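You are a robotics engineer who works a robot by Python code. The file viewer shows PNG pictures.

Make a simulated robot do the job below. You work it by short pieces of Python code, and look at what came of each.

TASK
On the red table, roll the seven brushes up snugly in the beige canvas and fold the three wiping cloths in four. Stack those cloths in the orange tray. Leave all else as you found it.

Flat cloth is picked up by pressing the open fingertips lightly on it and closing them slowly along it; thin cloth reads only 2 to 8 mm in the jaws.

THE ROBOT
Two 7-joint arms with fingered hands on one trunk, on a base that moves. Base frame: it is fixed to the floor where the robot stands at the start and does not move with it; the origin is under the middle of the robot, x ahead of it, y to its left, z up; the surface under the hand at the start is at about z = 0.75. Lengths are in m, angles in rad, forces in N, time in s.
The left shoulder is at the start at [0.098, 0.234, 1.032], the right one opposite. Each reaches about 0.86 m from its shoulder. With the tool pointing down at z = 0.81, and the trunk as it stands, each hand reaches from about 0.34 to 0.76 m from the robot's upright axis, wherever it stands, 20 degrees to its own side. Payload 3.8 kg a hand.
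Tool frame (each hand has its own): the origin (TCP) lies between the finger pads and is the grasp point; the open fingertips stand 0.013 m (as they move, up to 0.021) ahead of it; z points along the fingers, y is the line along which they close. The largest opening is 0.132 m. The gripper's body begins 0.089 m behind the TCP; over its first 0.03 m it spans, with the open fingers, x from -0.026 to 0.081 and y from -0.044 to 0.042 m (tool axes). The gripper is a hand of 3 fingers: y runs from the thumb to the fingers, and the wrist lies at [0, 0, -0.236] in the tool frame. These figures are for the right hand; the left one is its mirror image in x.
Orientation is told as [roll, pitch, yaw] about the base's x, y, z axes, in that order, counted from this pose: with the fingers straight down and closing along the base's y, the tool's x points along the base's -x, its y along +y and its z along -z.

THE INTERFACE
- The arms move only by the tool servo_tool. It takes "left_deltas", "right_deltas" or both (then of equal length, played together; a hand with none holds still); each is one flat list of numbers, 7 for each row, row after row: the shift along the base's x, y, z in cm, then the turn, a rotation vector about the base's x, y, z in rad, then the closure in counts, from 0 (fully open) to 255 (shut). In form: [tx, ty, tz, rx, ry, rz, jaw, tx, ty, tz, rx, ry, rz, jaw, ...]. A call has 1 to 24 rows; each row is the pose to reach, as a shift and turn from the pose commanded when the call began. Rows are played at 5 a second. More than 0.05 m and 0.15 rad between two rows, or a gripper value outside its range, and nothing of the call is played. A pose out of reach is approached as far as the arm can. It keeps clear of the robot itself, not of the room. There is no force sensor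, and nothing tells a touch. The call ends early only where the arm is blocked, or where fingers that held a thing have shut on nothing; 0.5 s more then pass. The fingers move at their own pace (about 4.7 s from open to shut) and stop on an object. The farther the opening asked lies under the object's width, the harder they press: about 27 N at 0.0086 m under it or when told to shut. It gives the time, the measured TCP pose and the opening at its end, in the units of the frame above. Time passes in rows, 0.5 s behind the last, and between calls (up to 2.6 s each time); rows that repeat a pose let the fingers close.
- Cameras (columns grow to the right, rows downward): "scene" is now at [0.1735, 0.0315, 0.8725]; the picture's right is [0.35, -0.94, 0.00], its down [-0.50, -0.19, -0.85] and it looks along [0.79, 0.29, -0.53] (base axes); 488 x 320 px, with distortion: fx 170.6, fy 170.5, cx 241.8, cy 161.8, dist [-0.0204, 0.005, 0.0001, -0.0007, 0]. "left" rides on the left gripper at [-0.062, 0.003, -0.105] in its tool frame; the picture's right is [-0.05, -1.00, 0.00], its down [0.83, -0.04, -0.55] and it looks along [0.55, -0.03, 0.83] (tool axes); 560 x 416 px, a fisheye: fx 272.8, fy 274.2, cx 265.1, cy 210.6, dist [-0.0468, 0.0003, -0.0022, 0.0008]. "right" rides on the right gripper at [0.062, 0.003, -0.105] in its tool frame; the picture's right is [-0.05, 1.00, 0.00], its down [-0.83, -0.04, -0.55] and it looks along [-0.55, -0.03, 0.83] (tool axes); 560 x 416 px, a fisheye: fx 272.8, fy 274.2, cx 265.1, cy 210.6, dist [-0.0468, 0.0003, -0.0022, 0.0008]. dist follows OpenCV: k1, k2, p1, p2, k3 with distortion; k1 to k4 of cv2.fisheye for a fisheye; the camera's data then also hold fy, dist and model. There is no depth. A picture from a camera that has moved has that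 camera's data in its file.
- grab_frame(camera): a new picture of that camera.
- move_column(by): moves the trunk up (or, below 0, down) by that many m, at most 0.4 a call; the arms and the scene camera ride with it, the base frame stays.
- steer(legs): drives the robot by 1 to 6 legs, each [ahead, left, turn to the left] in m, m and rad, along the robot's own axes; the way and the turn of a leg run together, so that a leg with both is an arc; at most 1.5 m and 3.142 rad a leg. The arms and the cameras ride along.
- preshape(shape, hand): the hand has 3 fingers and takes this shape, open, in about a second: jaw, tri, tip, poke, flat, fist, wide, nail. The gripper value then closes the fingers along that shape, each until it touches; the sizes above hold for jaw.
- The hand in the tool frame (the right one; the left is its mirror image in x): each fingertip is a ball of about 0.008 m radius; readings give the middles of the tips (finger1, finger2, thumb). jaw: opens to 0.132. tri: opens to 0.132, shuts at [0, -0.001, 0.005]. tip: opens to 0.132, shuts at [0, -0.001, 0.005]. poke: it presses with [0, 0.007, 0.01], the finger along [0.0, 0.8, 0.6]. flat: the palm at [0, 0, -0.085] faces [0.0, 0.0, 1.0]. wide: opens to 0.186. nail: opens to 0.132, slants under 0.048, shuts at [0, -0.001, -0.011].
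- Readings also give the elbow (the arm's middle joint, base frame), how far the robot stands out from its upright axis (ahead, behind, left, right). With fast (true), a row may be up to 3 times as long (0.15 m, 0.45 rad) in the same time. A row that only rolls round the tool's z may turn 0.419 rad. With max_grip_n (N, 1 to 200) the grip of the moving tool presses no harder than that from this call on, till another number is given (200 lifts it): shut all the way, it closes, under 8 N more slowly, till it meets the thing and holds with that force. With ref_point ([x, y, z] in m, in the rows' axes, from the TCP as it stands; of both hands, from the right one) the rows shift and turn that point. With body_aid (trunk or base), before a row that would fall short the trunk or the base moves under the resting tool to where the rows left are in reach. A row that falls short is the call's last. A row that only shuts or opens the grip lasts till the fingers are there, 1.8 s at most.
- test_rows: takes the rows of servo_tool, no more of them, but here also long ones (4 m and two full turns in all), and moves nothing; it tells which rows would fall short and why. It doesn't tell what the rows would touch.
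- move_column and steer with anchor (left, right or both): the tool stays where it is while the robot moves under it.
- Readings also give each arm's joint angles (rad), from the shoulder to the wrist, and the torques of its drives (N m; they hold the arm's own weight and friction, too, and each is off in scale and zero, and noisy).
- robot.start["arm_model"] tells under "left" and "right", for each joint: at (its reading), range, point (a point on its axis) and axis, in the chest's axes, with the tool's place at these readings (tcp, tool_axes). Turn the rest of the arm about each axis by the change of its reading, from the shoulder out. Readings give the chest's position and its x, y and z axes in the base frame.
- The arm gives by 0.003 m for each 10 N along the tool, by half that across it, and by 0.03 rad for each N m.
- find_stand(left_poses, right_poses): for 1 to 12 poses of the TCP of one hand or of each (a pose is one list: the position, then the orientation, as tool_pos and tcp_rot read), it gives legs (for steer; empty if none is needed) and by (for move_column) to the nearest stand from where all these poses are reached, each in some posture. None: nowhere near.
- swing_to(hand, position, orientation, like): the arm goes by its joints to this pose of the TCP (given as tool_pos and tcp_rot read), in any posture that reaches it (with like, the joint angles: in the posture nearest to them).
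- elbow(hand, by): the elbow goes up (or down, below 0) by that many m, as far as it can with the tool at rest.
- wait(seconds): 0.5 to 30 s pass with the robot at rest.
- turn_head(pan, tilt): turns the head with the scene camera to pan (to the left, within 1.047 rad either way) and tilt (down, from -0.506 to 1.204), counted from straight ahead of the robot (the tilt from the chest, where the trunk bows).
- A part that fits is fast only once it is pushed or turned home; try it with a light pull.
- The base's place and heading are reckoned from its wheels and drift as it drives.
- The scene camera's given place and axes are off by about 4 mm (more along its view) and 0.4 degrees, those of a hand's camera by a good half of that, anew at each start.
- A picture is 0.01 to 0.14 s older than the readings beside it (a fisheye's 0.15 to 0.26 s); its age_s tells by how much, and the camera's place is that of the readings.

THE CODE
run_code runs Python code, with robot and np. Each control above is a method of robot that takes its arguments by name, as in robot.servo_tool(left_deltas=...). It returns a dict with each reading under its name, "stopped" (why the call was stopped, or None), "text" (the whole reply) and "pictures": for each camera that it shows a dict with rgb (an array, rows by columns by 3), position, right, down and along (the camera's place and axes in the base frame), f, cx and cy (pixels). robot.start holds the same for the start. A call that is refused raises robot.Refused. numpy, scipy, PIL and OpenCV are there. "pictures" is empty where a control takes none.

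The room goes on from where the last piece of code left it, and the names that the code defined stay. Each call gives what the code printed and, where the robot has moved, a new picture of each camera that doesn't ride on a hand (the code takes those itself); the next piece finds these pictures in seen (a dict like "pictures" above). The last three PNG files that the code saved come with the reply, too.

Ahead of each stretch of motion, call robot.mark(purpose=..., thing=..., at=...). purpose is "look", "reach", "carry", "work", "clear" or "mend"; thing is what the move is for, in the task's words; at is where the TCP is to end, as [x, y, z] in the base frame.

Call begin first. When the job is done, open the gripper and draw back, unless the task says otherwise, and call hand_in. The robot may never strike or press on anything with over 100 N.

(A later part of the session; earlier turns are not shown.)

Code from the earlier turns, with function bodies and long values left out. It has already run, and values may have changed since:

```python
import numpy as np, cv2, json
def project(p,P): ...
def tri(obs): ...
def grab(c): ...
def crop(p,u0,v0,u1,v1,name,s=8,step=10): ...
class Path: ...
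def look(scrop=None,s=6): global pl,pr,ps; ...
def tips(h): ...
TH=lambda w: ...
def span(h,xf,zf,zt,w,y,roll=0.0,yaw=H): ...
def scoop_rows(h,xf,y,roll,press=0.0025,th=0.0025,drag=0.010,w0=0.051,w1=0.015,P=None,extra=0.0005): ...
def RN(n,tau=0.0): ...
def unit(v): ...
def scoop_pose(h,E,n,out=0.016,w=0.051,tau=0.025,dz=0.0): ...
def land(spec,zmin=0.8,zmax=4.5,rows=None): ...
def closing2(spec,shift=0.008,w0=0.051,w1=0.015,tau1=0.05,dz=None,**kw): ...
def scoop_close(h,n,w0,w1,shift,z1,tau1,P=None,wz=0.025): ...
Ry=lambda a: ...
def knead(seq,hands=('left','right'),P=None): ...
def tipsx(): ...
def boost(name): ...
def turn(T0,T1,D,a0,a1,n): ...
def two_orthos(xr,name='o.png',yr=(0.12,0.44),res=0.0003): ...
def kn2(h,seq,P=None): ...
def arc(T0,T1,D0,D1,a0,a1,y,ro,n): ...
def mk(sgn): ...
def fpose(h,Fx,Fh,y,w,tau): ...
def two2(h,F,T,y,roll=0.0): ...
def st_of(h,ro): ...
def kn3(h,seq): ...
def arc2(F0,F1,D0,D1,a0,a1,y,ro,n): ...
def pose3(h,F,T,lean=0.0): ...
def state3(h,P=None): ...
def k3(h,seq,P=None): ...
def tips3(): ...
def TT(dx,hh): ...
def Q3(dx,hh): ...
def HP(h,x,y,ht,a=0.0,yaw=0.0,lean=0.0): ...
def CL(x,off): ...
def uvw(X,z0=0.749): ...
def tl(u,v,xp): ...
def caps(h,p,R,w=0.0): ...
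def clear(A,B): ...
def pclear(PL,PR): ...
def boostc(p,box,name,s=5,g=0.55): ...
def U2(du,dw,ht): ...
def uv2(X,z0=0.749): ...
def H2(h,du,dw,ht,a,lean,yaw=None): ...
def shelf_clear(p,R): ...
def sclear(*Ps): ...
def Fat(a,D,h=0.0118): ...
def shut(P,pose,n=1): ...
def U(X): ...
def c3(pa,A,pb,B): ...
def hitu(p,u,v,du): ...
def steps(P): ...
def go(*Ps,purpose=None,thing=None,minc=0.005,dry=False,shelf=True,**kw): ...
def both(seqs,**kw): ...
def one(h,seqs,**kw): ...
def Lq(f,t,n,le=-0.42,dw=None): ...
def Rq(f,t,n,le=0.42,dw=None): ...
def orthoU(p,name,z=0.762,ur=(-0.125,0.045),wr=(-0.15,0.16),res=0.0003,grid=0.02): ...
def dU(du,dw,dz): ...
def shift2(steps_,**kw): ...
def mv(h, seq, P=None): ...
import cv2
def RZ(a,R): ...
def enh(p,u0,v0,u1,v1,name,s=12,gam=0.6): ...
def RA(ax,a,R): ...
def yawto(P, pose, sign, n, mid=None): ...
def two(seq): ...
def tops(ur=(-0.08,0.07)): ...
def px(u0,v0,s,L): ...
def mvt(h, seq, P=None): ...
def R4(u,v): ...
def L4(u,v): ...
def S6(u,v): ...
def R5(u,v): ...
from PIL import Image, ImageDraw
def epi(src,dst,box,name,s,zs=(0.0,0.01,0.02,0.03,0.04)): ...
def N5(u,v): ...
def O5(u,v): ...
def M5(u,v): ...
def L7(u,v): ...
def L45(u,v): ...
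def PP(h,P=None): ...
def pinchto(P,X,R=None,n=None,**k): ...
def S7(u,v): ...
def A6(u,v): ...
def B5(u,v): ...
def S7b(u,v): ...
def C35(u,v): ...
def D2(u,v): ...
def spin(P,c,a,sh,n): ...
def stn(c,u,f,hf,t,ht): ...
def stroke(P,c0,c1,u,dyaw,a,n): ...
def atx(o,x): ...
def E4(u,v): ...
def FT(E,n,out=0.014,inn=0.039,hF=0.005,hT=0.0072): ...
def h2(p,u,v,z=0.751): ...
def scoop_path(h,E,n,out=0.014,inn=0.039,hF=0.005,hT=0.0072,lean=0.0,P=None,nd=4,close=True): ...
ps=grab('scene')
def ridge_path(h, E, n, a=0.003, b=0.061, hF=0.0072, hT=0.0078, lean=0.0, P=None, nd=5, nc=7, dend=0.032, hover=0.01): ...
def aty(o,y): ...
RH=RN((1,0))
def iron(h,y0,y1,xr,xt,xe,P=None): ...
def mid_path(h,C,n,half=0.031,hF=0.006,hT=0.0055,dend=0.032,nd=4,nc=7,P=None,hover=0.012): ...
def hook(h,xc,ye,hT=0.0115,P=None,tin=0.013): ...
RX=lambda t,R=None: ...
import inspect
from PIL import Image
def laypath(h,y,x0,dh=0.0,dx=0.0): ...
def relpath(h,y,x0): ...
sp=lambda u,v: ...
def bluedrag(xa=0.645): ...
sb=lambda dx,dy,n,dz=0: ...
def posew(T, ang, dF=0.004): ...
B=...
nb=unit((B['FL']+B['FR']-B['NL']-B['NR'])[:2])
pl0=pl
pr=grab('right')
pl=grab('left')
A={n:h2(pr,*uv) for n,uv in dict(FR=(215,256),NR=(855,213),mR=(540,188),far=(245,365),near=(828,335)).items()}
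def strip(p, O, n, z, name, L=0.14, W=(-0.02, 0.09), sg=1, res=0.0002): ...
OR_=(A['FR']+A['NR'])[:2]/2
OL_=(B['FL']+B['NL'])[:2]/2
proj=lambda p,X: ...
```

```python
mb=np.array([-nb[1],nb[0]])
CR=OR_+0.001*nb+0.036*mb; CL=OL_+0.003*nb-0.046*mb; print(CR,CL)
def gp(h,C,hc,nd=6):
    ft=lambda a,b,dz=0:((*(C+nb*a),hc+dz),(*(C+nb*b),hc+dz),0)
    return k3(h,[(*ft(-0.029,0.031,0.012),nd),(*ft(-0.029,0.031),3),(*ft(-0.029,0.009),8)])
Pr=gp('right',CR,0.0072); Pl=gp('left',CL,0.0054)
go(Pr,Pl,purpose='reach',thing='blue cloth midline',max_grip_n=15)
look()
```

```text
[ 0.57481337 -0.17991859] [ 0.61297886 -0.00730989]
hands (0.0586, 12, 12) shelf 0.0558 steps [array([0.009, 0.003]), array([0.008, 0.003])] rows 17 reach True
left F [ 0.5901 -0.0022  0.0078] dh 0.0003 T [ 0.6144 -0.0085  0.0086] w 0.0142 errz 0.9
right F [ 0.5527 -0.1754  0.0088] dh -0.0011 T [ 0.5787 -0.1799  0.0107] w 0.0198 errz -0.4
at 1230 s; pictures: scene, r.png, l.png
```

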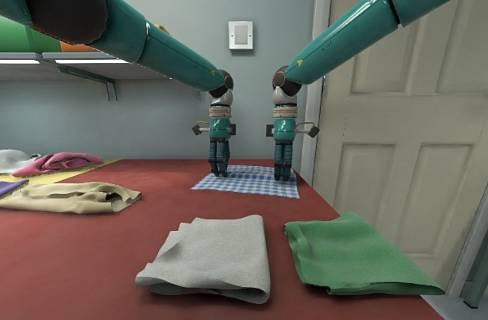

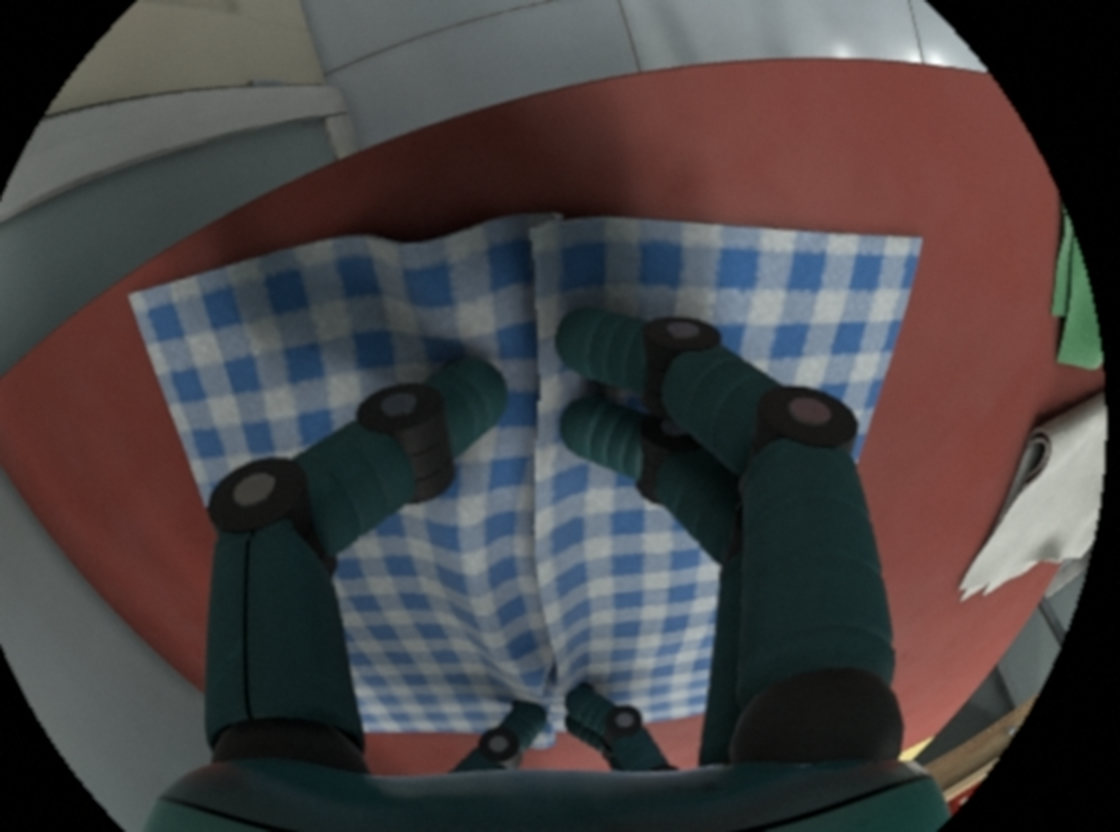

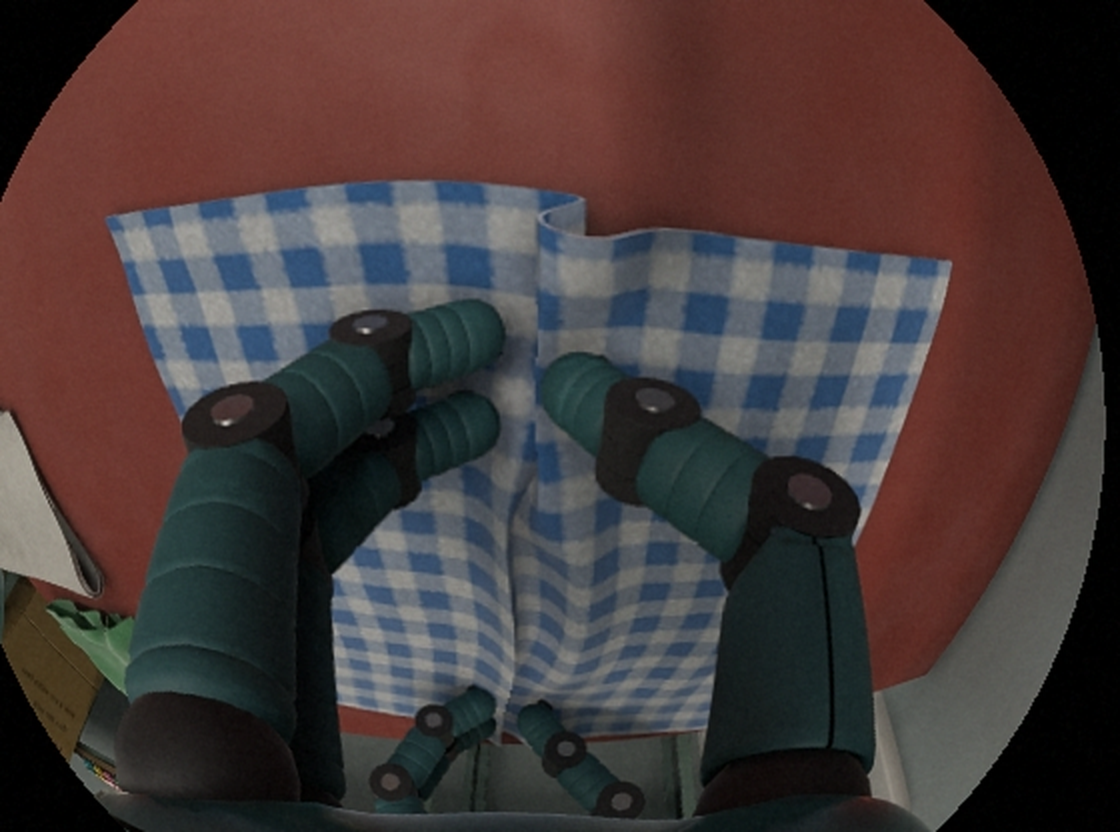

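```python
a={n:h2(pr,*uv) for n,uv in dict(FR=(128,296),NR=(922,238),far=(185,440),near=(885,380)).items()}
b={n:h2(pl,*uv,z=0.749) for n,uv in dict(NL=(106,217),FL=(952,262),near=(165,385),far=(895,450)).items()}
print({k:round(float((v[:2]-CR)@nb),4) for k,v in a.items()}); print({k:round(float((v[:2]-CL)@nb),4) for k,v in b.items()})
print('tips R',((tips('right')[:,:2]-CR)@nb).round(4),'L',((tips('left')[:,:2]-CL)@nb).round(4))
crop(pr,180,95,340,270,'a.png',s=6); crop(pl,200,80,360,270,'b.png',s=6)
Image.fromarray(ps['rgb'][150:210,185:310]).resize((1250,600),Image.LANCZOS).save('c.png')
```

```text
{'FR': 0.0996, 'NR': -0.1195, 'far': 0.0969, 'near': -0.1161}
{'NL': -0.1309, 'FL': 0.0997, 'near': -0.1206, 'far': 0.1037}
tips R [-0.0227 -0.0225  0.0038] L [-0.0238 -0.0231  0.0016]
at 1230 s; pictures: a.png, b.png, c.png
```

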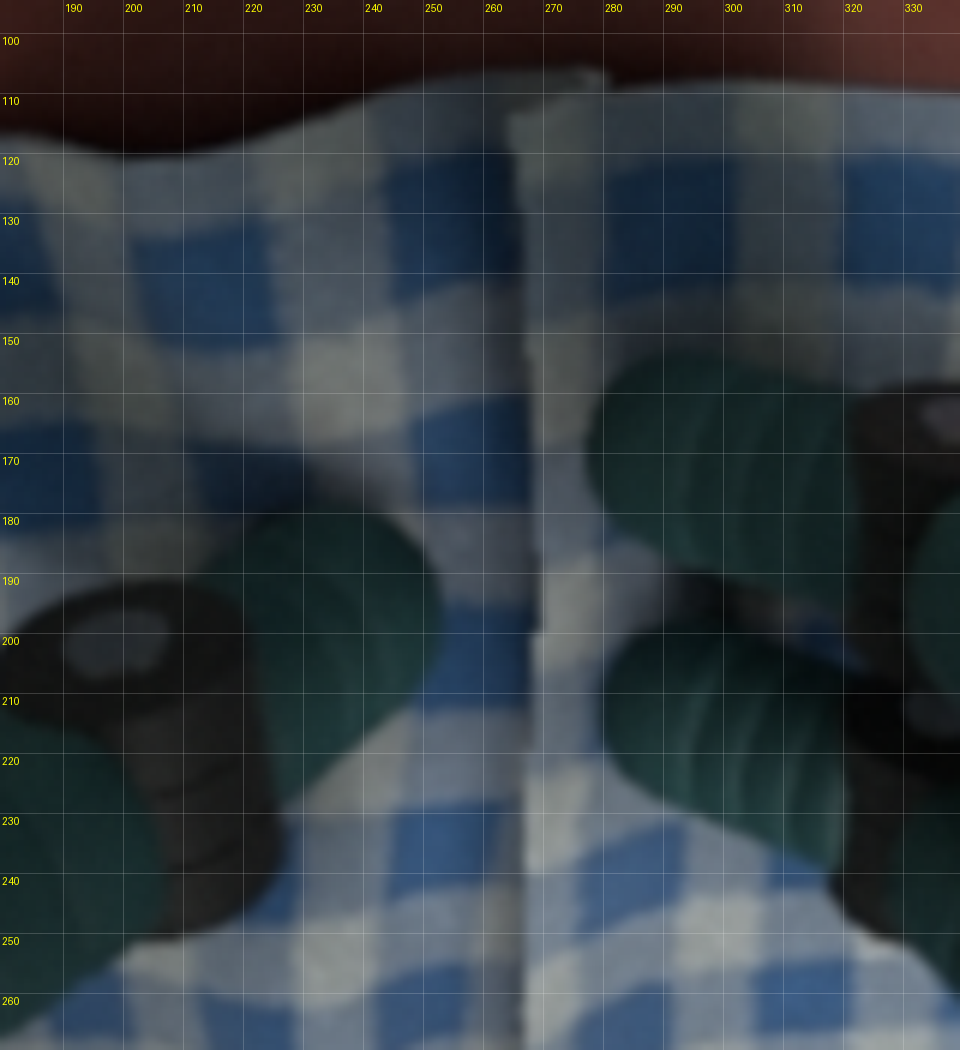

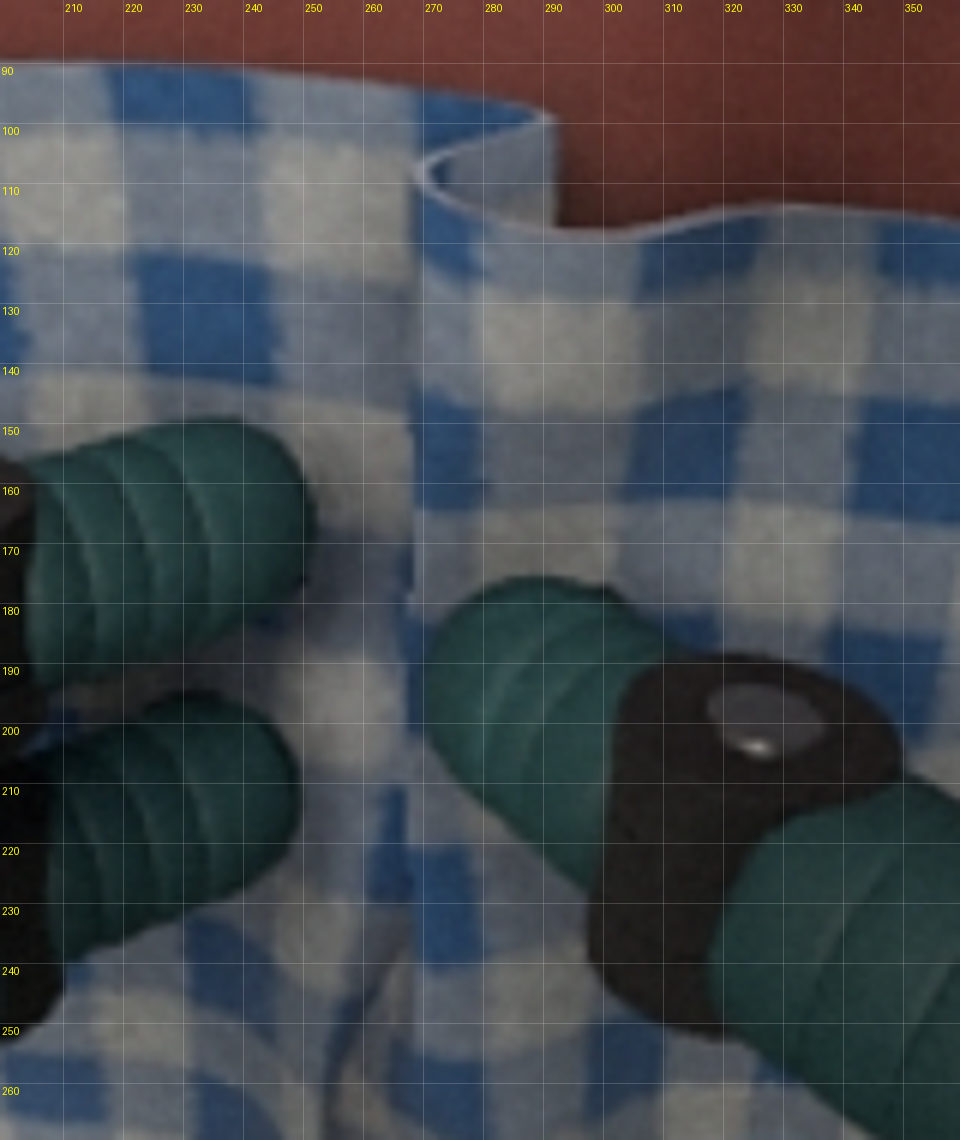

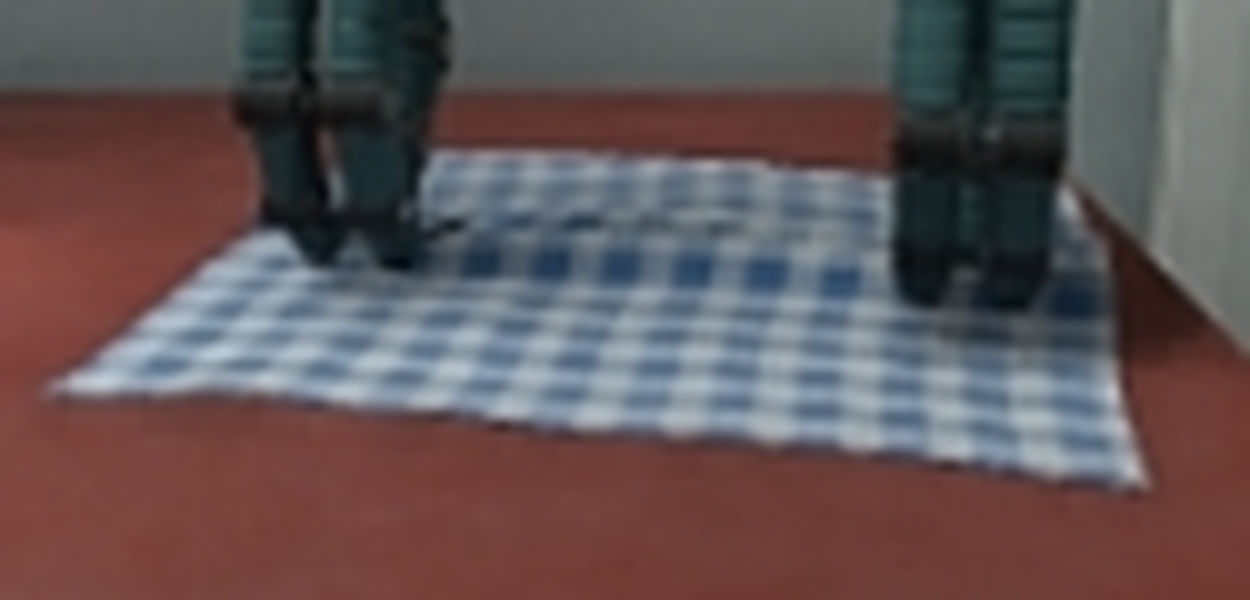

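```python
Ps=[]
for h,d in (('right',0.002),('left',0.0015)):
    P=Path(h); P.to(P.p-[0,0,d],P.R,n=2); P.hold(3,255); Ps.append(P)
go(*Ps,purpose='work',thing='fold blue cloth',max_grip_n=15)
RB=RZ(np.arctan2(nb[1],nb[0]),RH)
qr=PP('right'); ql=PP('left'); print(qr,ql)
Pr=pinchto(Path('right'),(qr[0],qr[1],0.03),RB,n=4); Pl=pinchto(Path('left'),(ql[0],ql[1],0.03),RB,n=4)
go(Pr,Pl,purpose='work',thing='fold blue cloth')
look()
```

```text
hands (0.0649, 12, 12) shelf 0.0606 steps [array([0.001, 0.   ]), array([0.001, 0.   ])] rows 5 reach True
left F [ 0.5974 -0.0044  0.0066] dh 0.0 T [ 0.6094 -0.0072  0.0078] w 0.0065 errz 1.1
right F [ 0.5584 -0.1759  0.0082] dh 0.0004 T [ 0.5705 -0.1788  0.0111] w 0.0079 errz 1.3
[ 0.56505976 -0.17775766  0.00544981] [ 0.60322524 -0.00514896  0.00414981]
hands (0.0648, 12, 12) shelf 0.0478 steps [array([0.006, 0.01 ]), array([0.006, 0.01 ])] rows 4 reach True
left F [ 0.5982 -0.0042  0.0306] dh 0.001 T [ 0.6077 -0.0063  0.0327] w 0.0029 errz -0.4
right F [ 0.5602 -0.1762  0.0317] dh -0.0012 T [ 0.5705 -0.1786  0.0345] w 0.0063 errz 0.0
at 1233 s; pictures: scene, r.png, l.png
```

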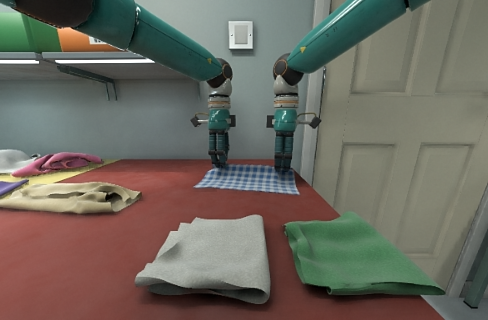

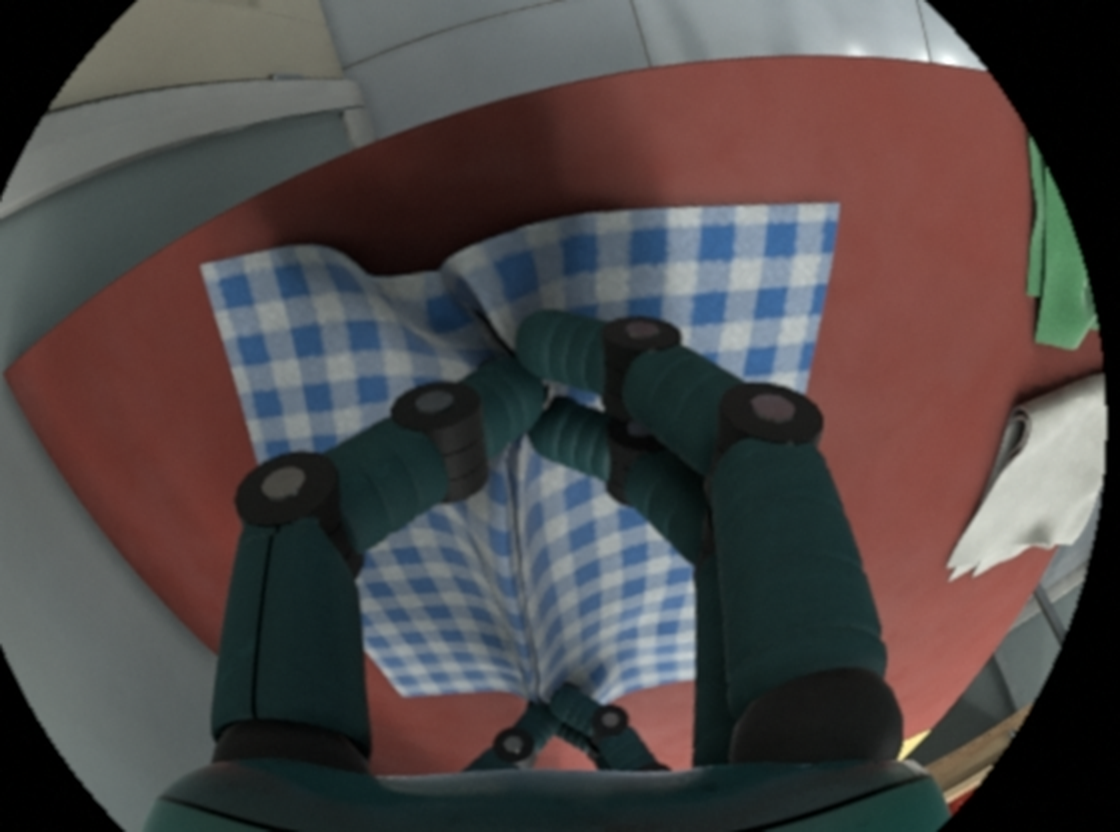

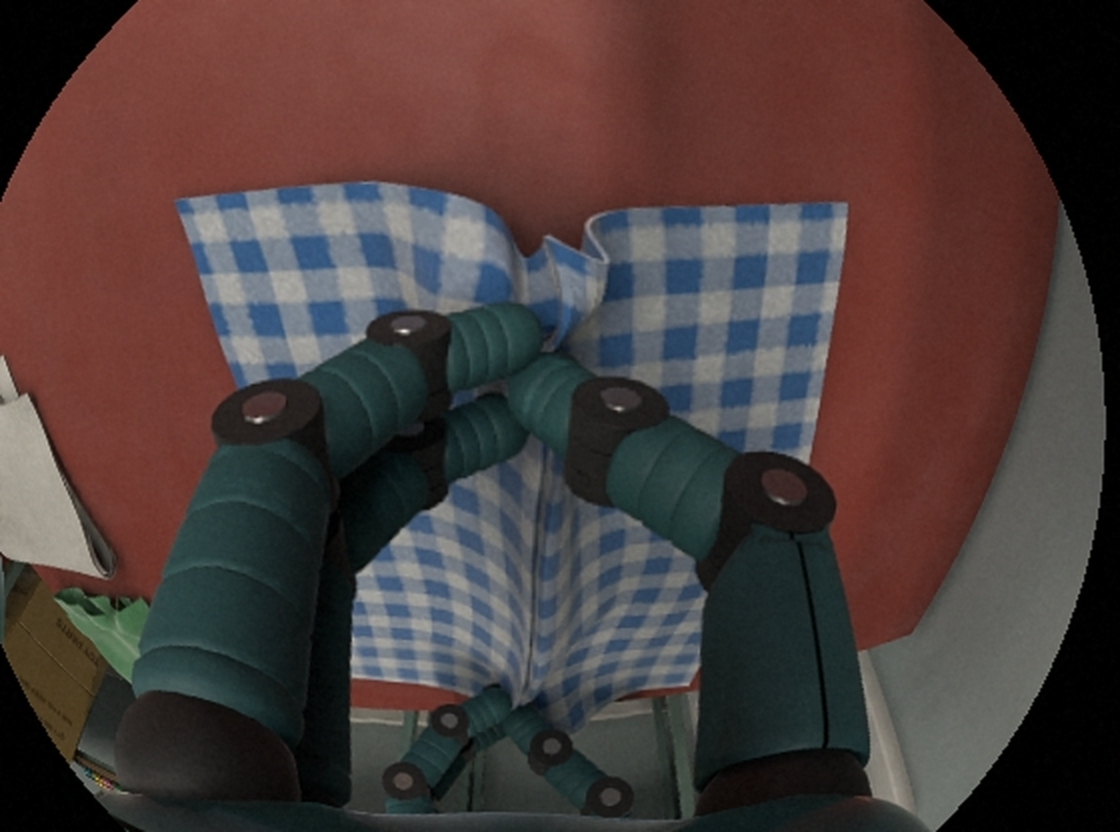

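```python
dist=np.linalg.norm((ql-qr)[:2]); print(dist)
def two(C,ang,h,n,Pr,Pl,d=None):
    d=d or dist; m=np.array([-np.sin(ang),np.cos(ang)]); C=np.array(C); R=RZ(ang,RH)
    pinchto(Pr,(*(C-m*d/2),h),R,n=n); pinchto(Pl,(*(C+m*d/2),h),R,n=n)
C0=((ql+qr)/2)[:2]; a0=np.arctan2(nb[1],nb[0])
Pr=Path('right'); Pl=Path('left')
two(C0+[-0.003,-0.003],a0,0.09,6,Pr,Pl); two(C0+[-0.008,-0.012],a0*0.8,0.135,5,Pr,Pl); two((0.566,-0.222+dist/2),0,0.14,6,Pr,Pl)
go(Pr,Pl,purpose='work',thing='fold blue cloth')
look()
Image.fromarray(ps['rgb'][90:220,190:350]).resize((1280,1040),Image.LANCZOS).save('a.png')
```

```text
0.17677773663431381
hands (0.0642, 12, 12) shelf 0.0445 steps [array([0.01 , 0.029]), array([0.01 , 0.029])] rows 17 reach True
left F [ 0.5606 -0.0454  0.1397] dh 0.0003 T [ 0.5706 -0.0456  0.1422] w 0.0022 errz -0.9
right F [ 0.5602 -0.2217  0.1416] dh -0.0002 T [ 0.5716 -0.2209  0.1441] w 0.0038 errz 0.4
at 1237 s; pictures: scene, r.png, l.png, a.png
```

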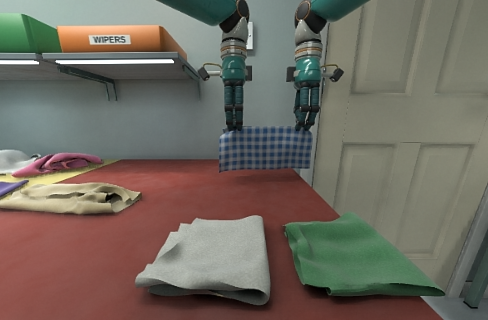

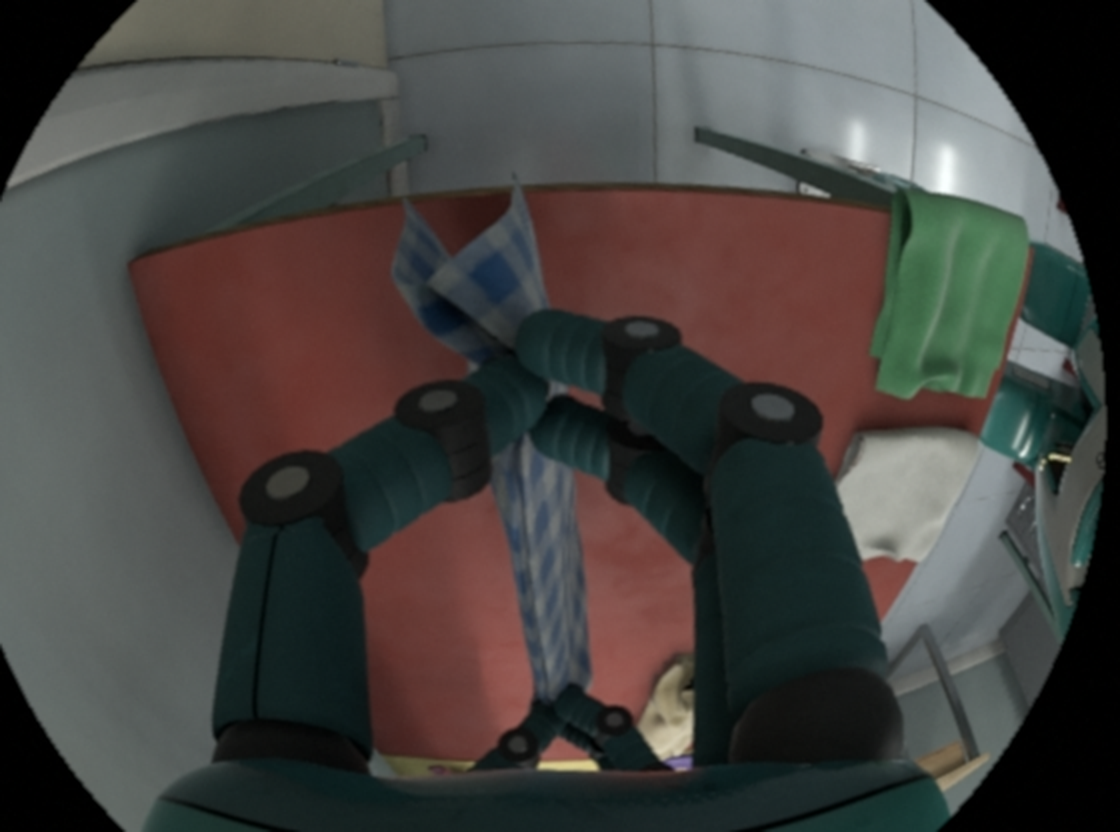

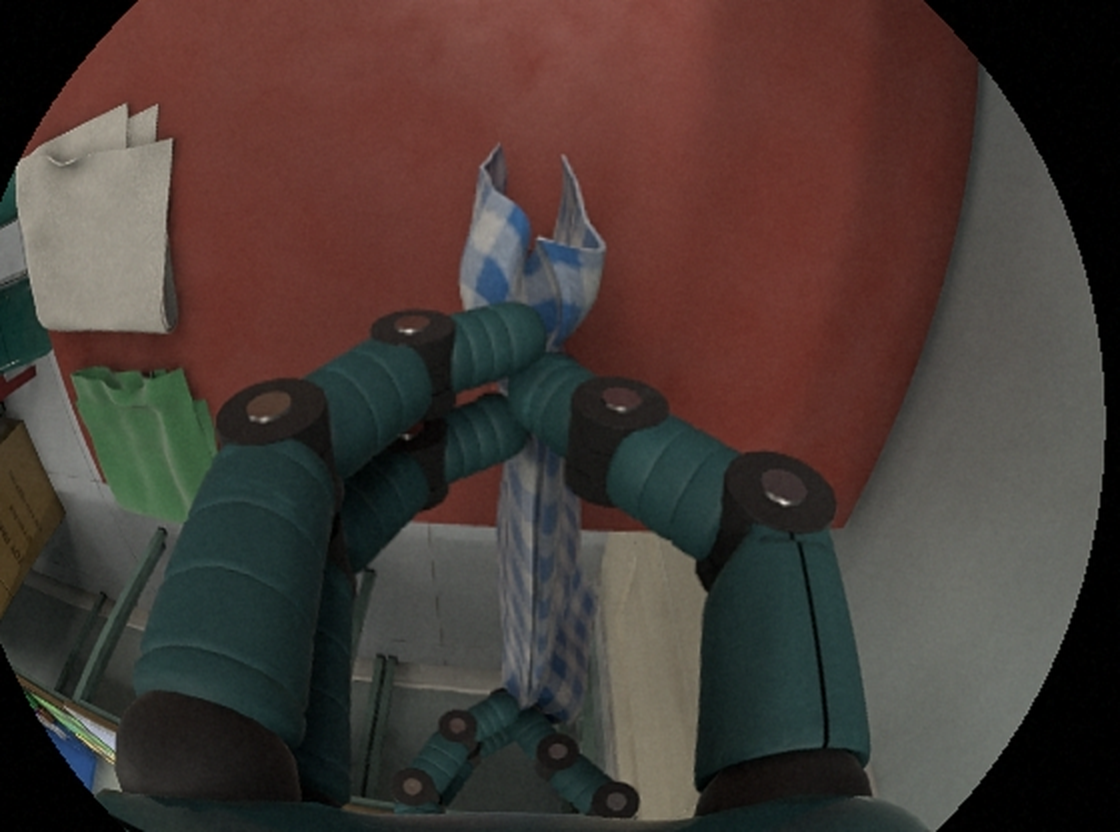

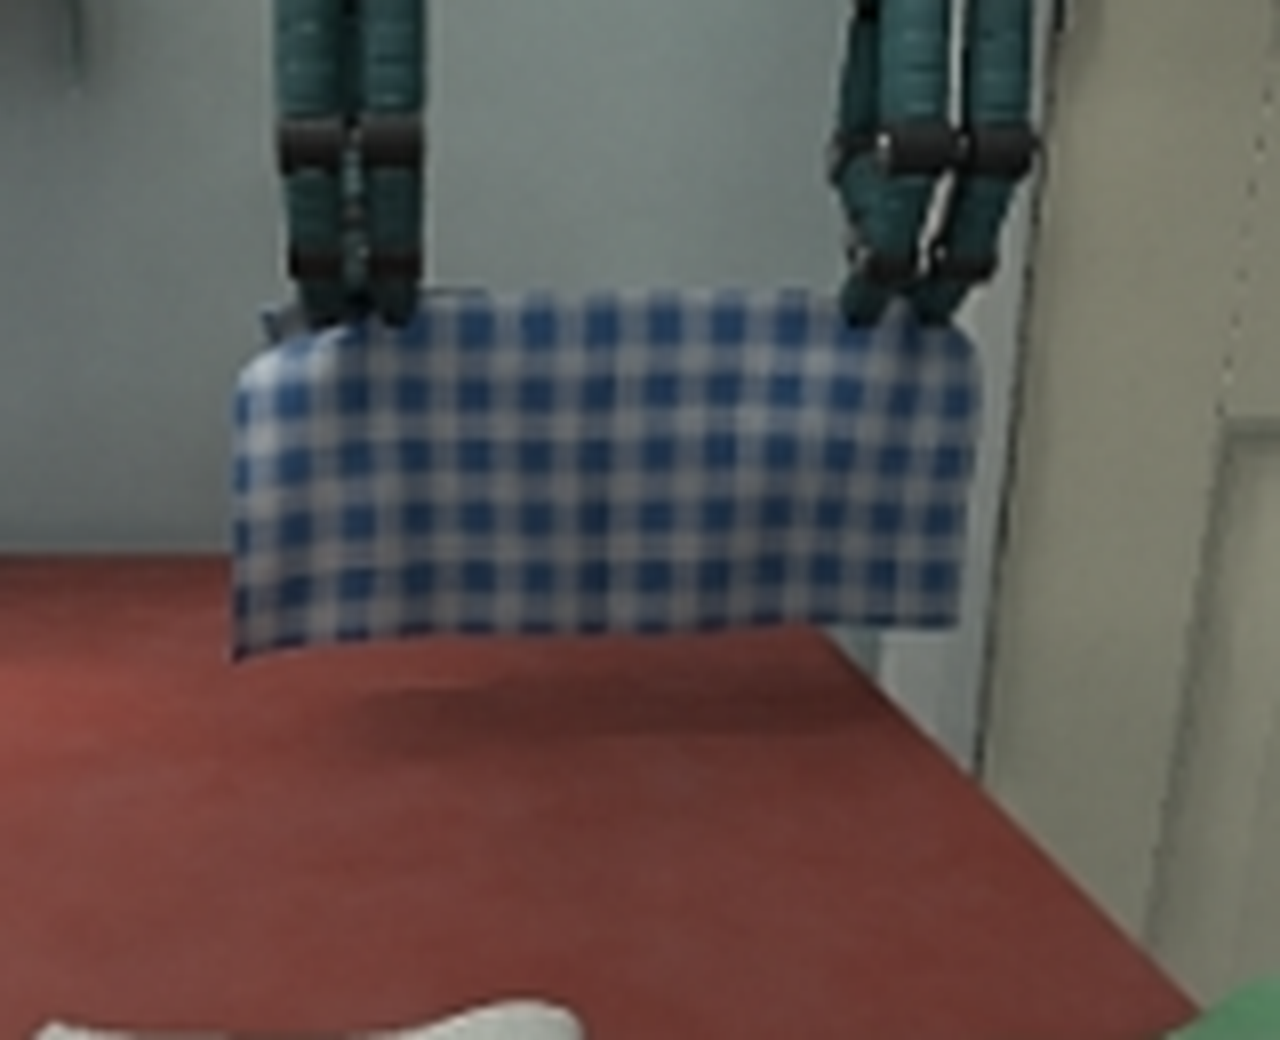

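```python
X=tri([(ps,190+957/8-0.5,90+627/8-0.5),(pr,257.5,87.5)]); print(X)
print('near',h2(pr,515,175,0.787).round(4),'far',h2(pr,406,197,0.787).round(4),'edge',h2(pr,560,187,0.751).round(4))
print('L near',h2(pl,500,145,0.778).round(4),'L far',h2(pl,563,155,0.778).round(4))
```

```text
(array([ 0.57181405, -0.25309494,  0.77906331]), [0.001979920515796024, 0.001979920515795979])
near [ 0.5707 -0.256   0.787 ] far [ 0.6145 -0.2511  0.787 ] edge [ 0.5519 -0.2444  0.751 ]
L near [ 0.5528 -0.0017  0.778 ] L far [ 0.5775 -0.0047  0.778 ]
at 1237 s; pictures: none, as the robot has not moved
```

```python
x0=0.450
def laypath2(h,y,x0):
    P=Path(h); RT=lambda t: RA([0,1,0],t,RH)
    pinchto(P,(x0+0.116,y,0.120),RH,n=4)
    pinchto(P,(x0+0.100,y,0.095),RH,n=4)
    pinchto(P,(x0+0.035,y,0.040),RT(-0.3),n=9)
    pinchto(P,(x0,y,0.019),RT(-0.55),n=6)
    return P
yr=-0.235; yl=yr+dist
Pr=laypath2('right',yr,x0); Pl=laypath2('left',yl,x0)
go(Pr,Pl,purpose='work',thing='fold blue cloth')
look()
```

```text
hands (0.0648, 12, 12) shelf 0.0862 steps [array([0.01 , 0.042]), array([0.01 , 0.042])] rows 23 reach True
left F [ 0.4455 -0.0586  0.0157] dh 0.0011 T [ 0.4528 -0.0588  0.023 ] w 0.0022 errz -0.8
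right F [ 0.4448 -0.2348  0.016 ] dh 0.0 T [ 0.453  -0.2337  0.0246] w 0.0029 errz -0.2
at 1243 s; pictures: scene, r.png, l.png
```

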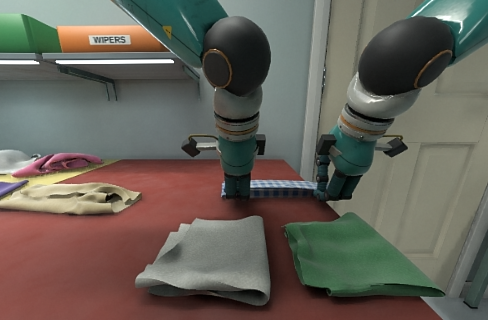

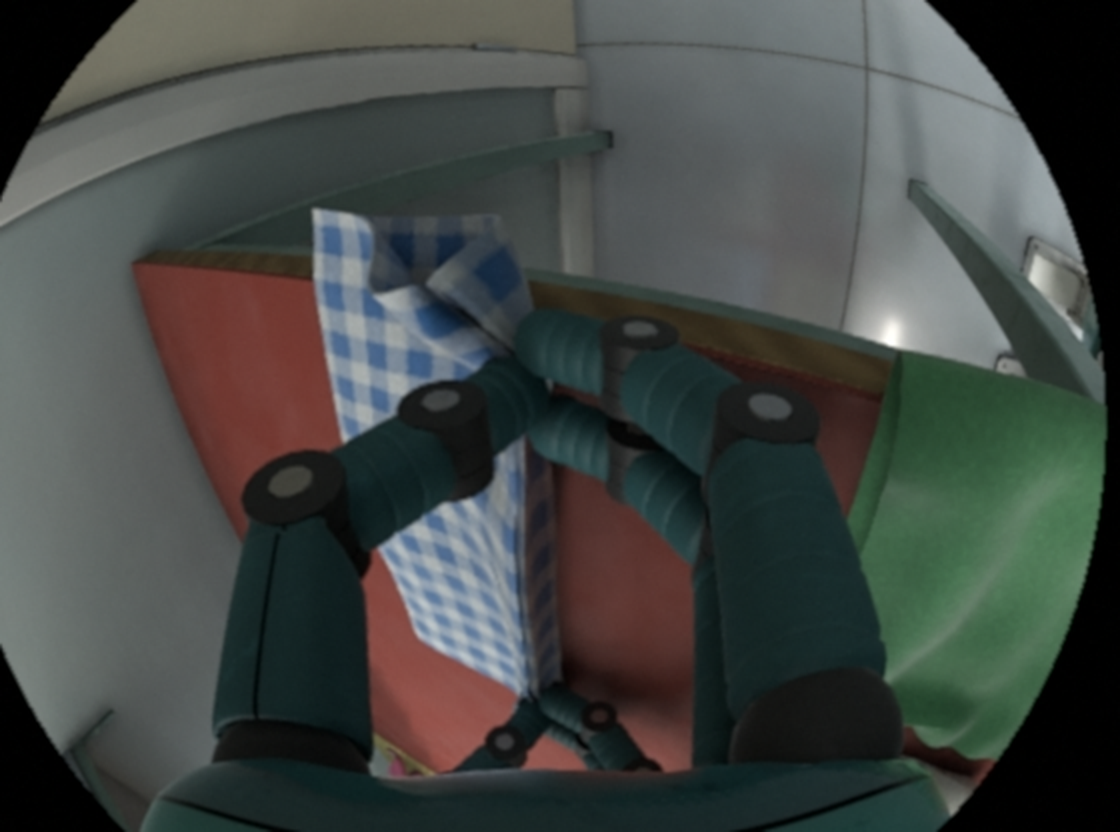

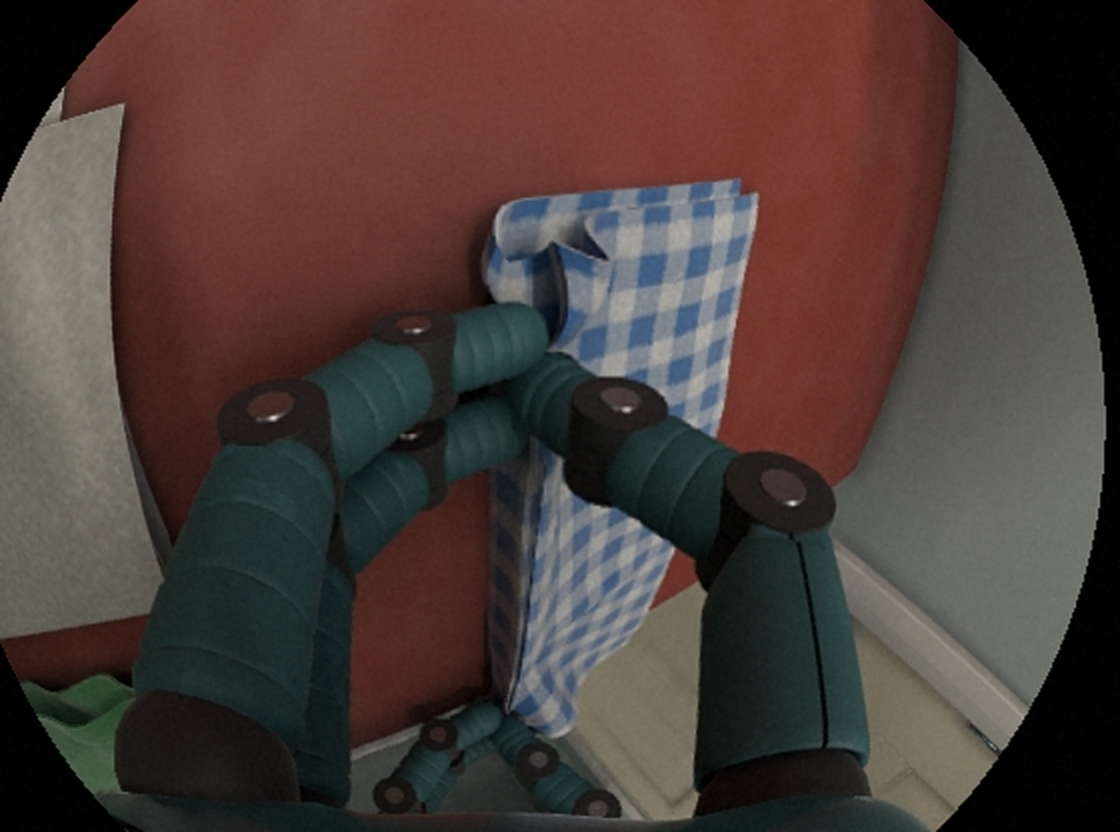

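```python
def relpath2(h,y,x0):
    return k3(h,[((x0-0.010,y,0.0155),(x0+0.022,y,0.036),0,4),((x0-0.030,y,0.020),(x0+0.008,y,0.044),0,4),((x0-0.034,y,0.06),(x0+0.011,y,0.07),0,4),((x0+0.015,y,0.10),(x0+0.065,y,0.10),0,5)])
Pr=relpath2('right',yr,x0); Pl=relpath2('left',yl,x0)
go(Pr,Pl,purpose='clear',thing='blue cloth')
look()
Image.fromarray(ps['rgb'][165:220,205:350]).resize((1305,495),Image.LANCZOS).save('a.png')
```

```text
hands (0.0648, 12, 12) shelf 0.1222 steps [array([0.013, 0.087]), array([0.013, 0.087])] rows 17 reach True
left F [ 0.4652 -0.0582  0.0994] dh -0.0002 T [ 0.5154 -0.0594  0.1006] w 0.0317 errz 0.2
right F [ 0.4652 -0.2348  0.0997] dh 0.0011 T [ 0.5148 -0.2348  0.1004] w 0.032 errz -0.2
at 1247 s; pictures: scene, r.png, l.png, a.png
```

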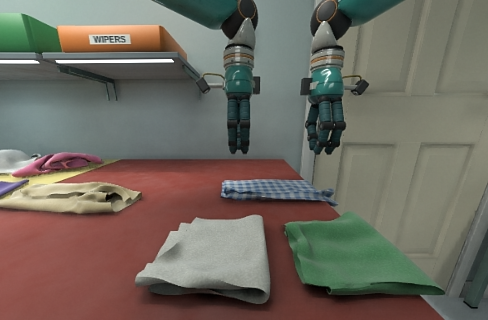

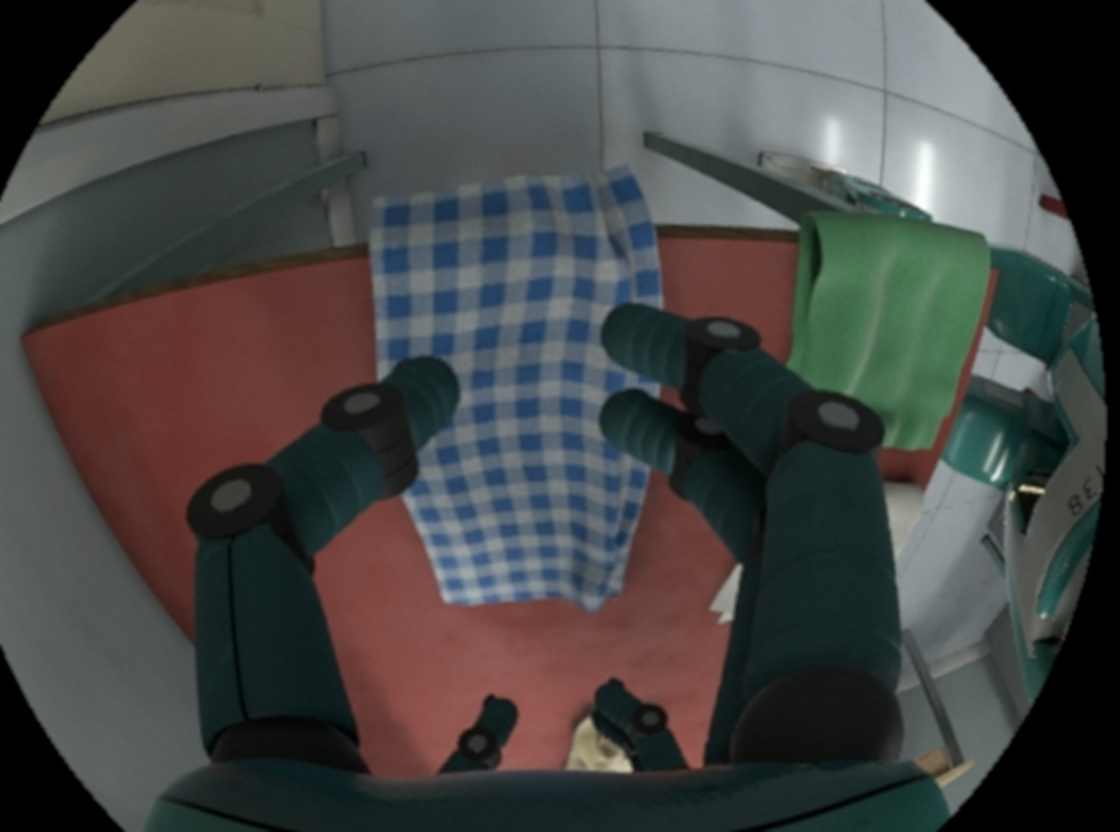

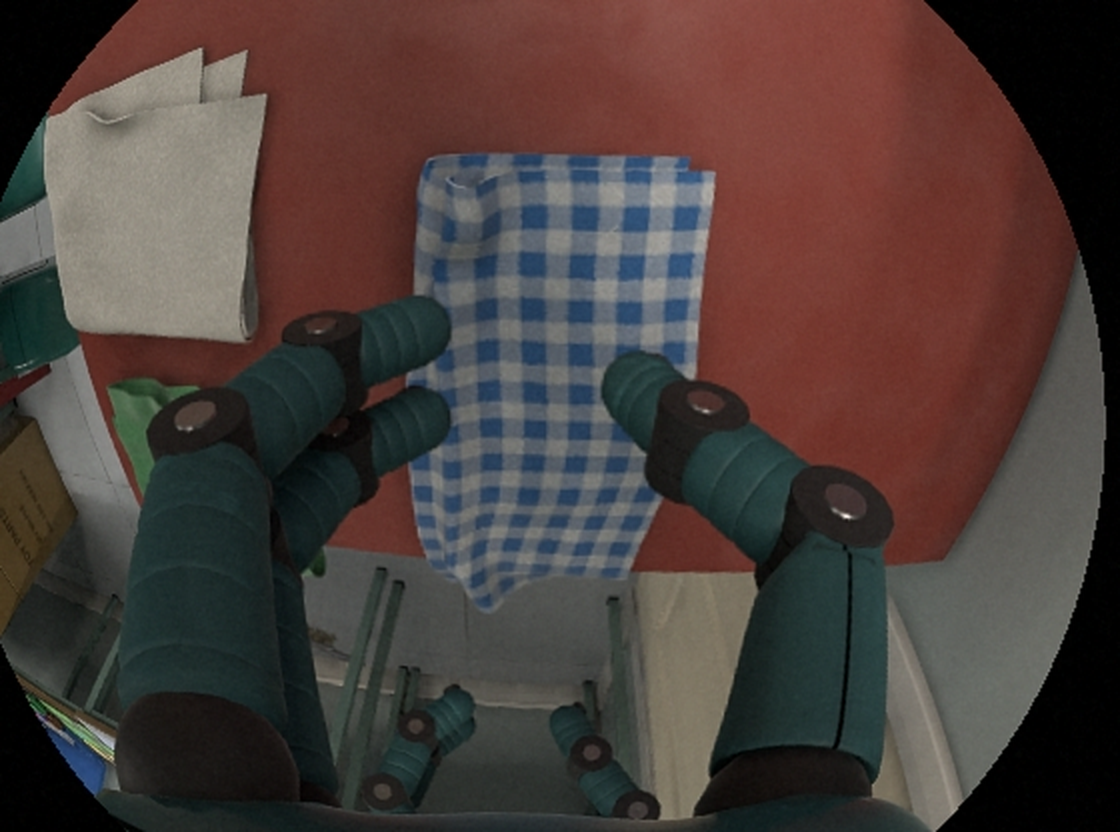

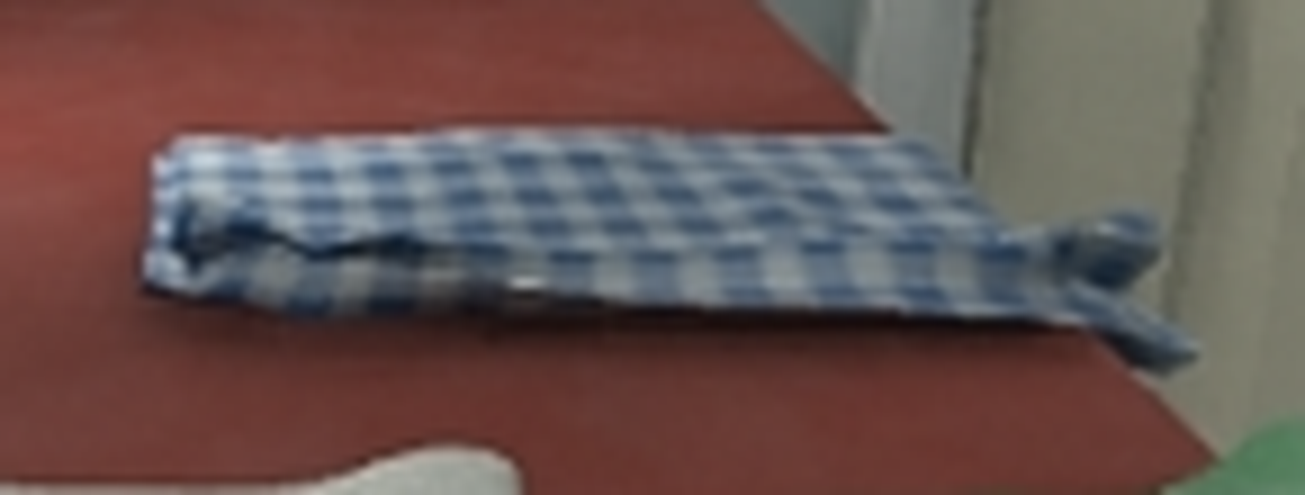

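```python
for n,(u,v,z) in dict(FR=(373,199,0.745),spR=(628,166,0.748),mid=(510,178,0.745),sp_edge=(660,245,0.753),far_edge=(370,250,0.751),FL=(444,603,0.752),spL=(620,593,0.752)).items(): print('R',n,h2(pr,u,v,z).round(4))
xc=0.488
Pl=k3('left',[((0.36,0.22,0.13),(0.41,0.22,0.13),0,12)])
Pr=Path('right')
yawto(Pr,pose3('right',(xc,-0.297,0.024),(xc,-0.234,0.046)),+1,13)
k3('right',[((xc,-0.298,-0.032),(xc,-0.238,0.026),0,6),((xc,-0.2555,-0.036),(xc,-0.233,0.021),0,6)],Pr)
go(Pr,Pl,purpose='reach',thing='blue cloth, right end',max_grip_n=10)
look()
Image.fromarray(ps['rgb'][150:250,270:420]).resize((1200,800),Image.LANCZOS).save('l.png')
```

```text
R FR [ 0.5487 -0.2652  0.745 ]
R spR [ 0.447  -0.2719  0.748 ]
R mid [ 0.4931 -0.2679  0.745 ]
R sp_edge [ 0.4349 -0.24    0.753 ]
R far_edge [ 0.5513 -0.2451  0.751 ]
R FL [ 0.5521 -0.0265  0.752 ]
R spL [ 0.4418 -0.027   0.752 ]
hands (0.0888, 12, 12) shelf 0.0908 steps [array([0.008, 0.124]), array([0.025, 0.   ])] rows 25 reach True
left F [0.36   0.2198 0.1287] dh -0.0002 T [0.4103 0.2187 0.1299] w 0.0317 errz -0.5
right F [ 0.4891 -0.2555 -0.0354] dh -0.0003 T [ 0.4893 -0.2335  0.0206] w 0.043 errz 0.2
at 1253 s; pictures: scene, r.png, l.png
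```

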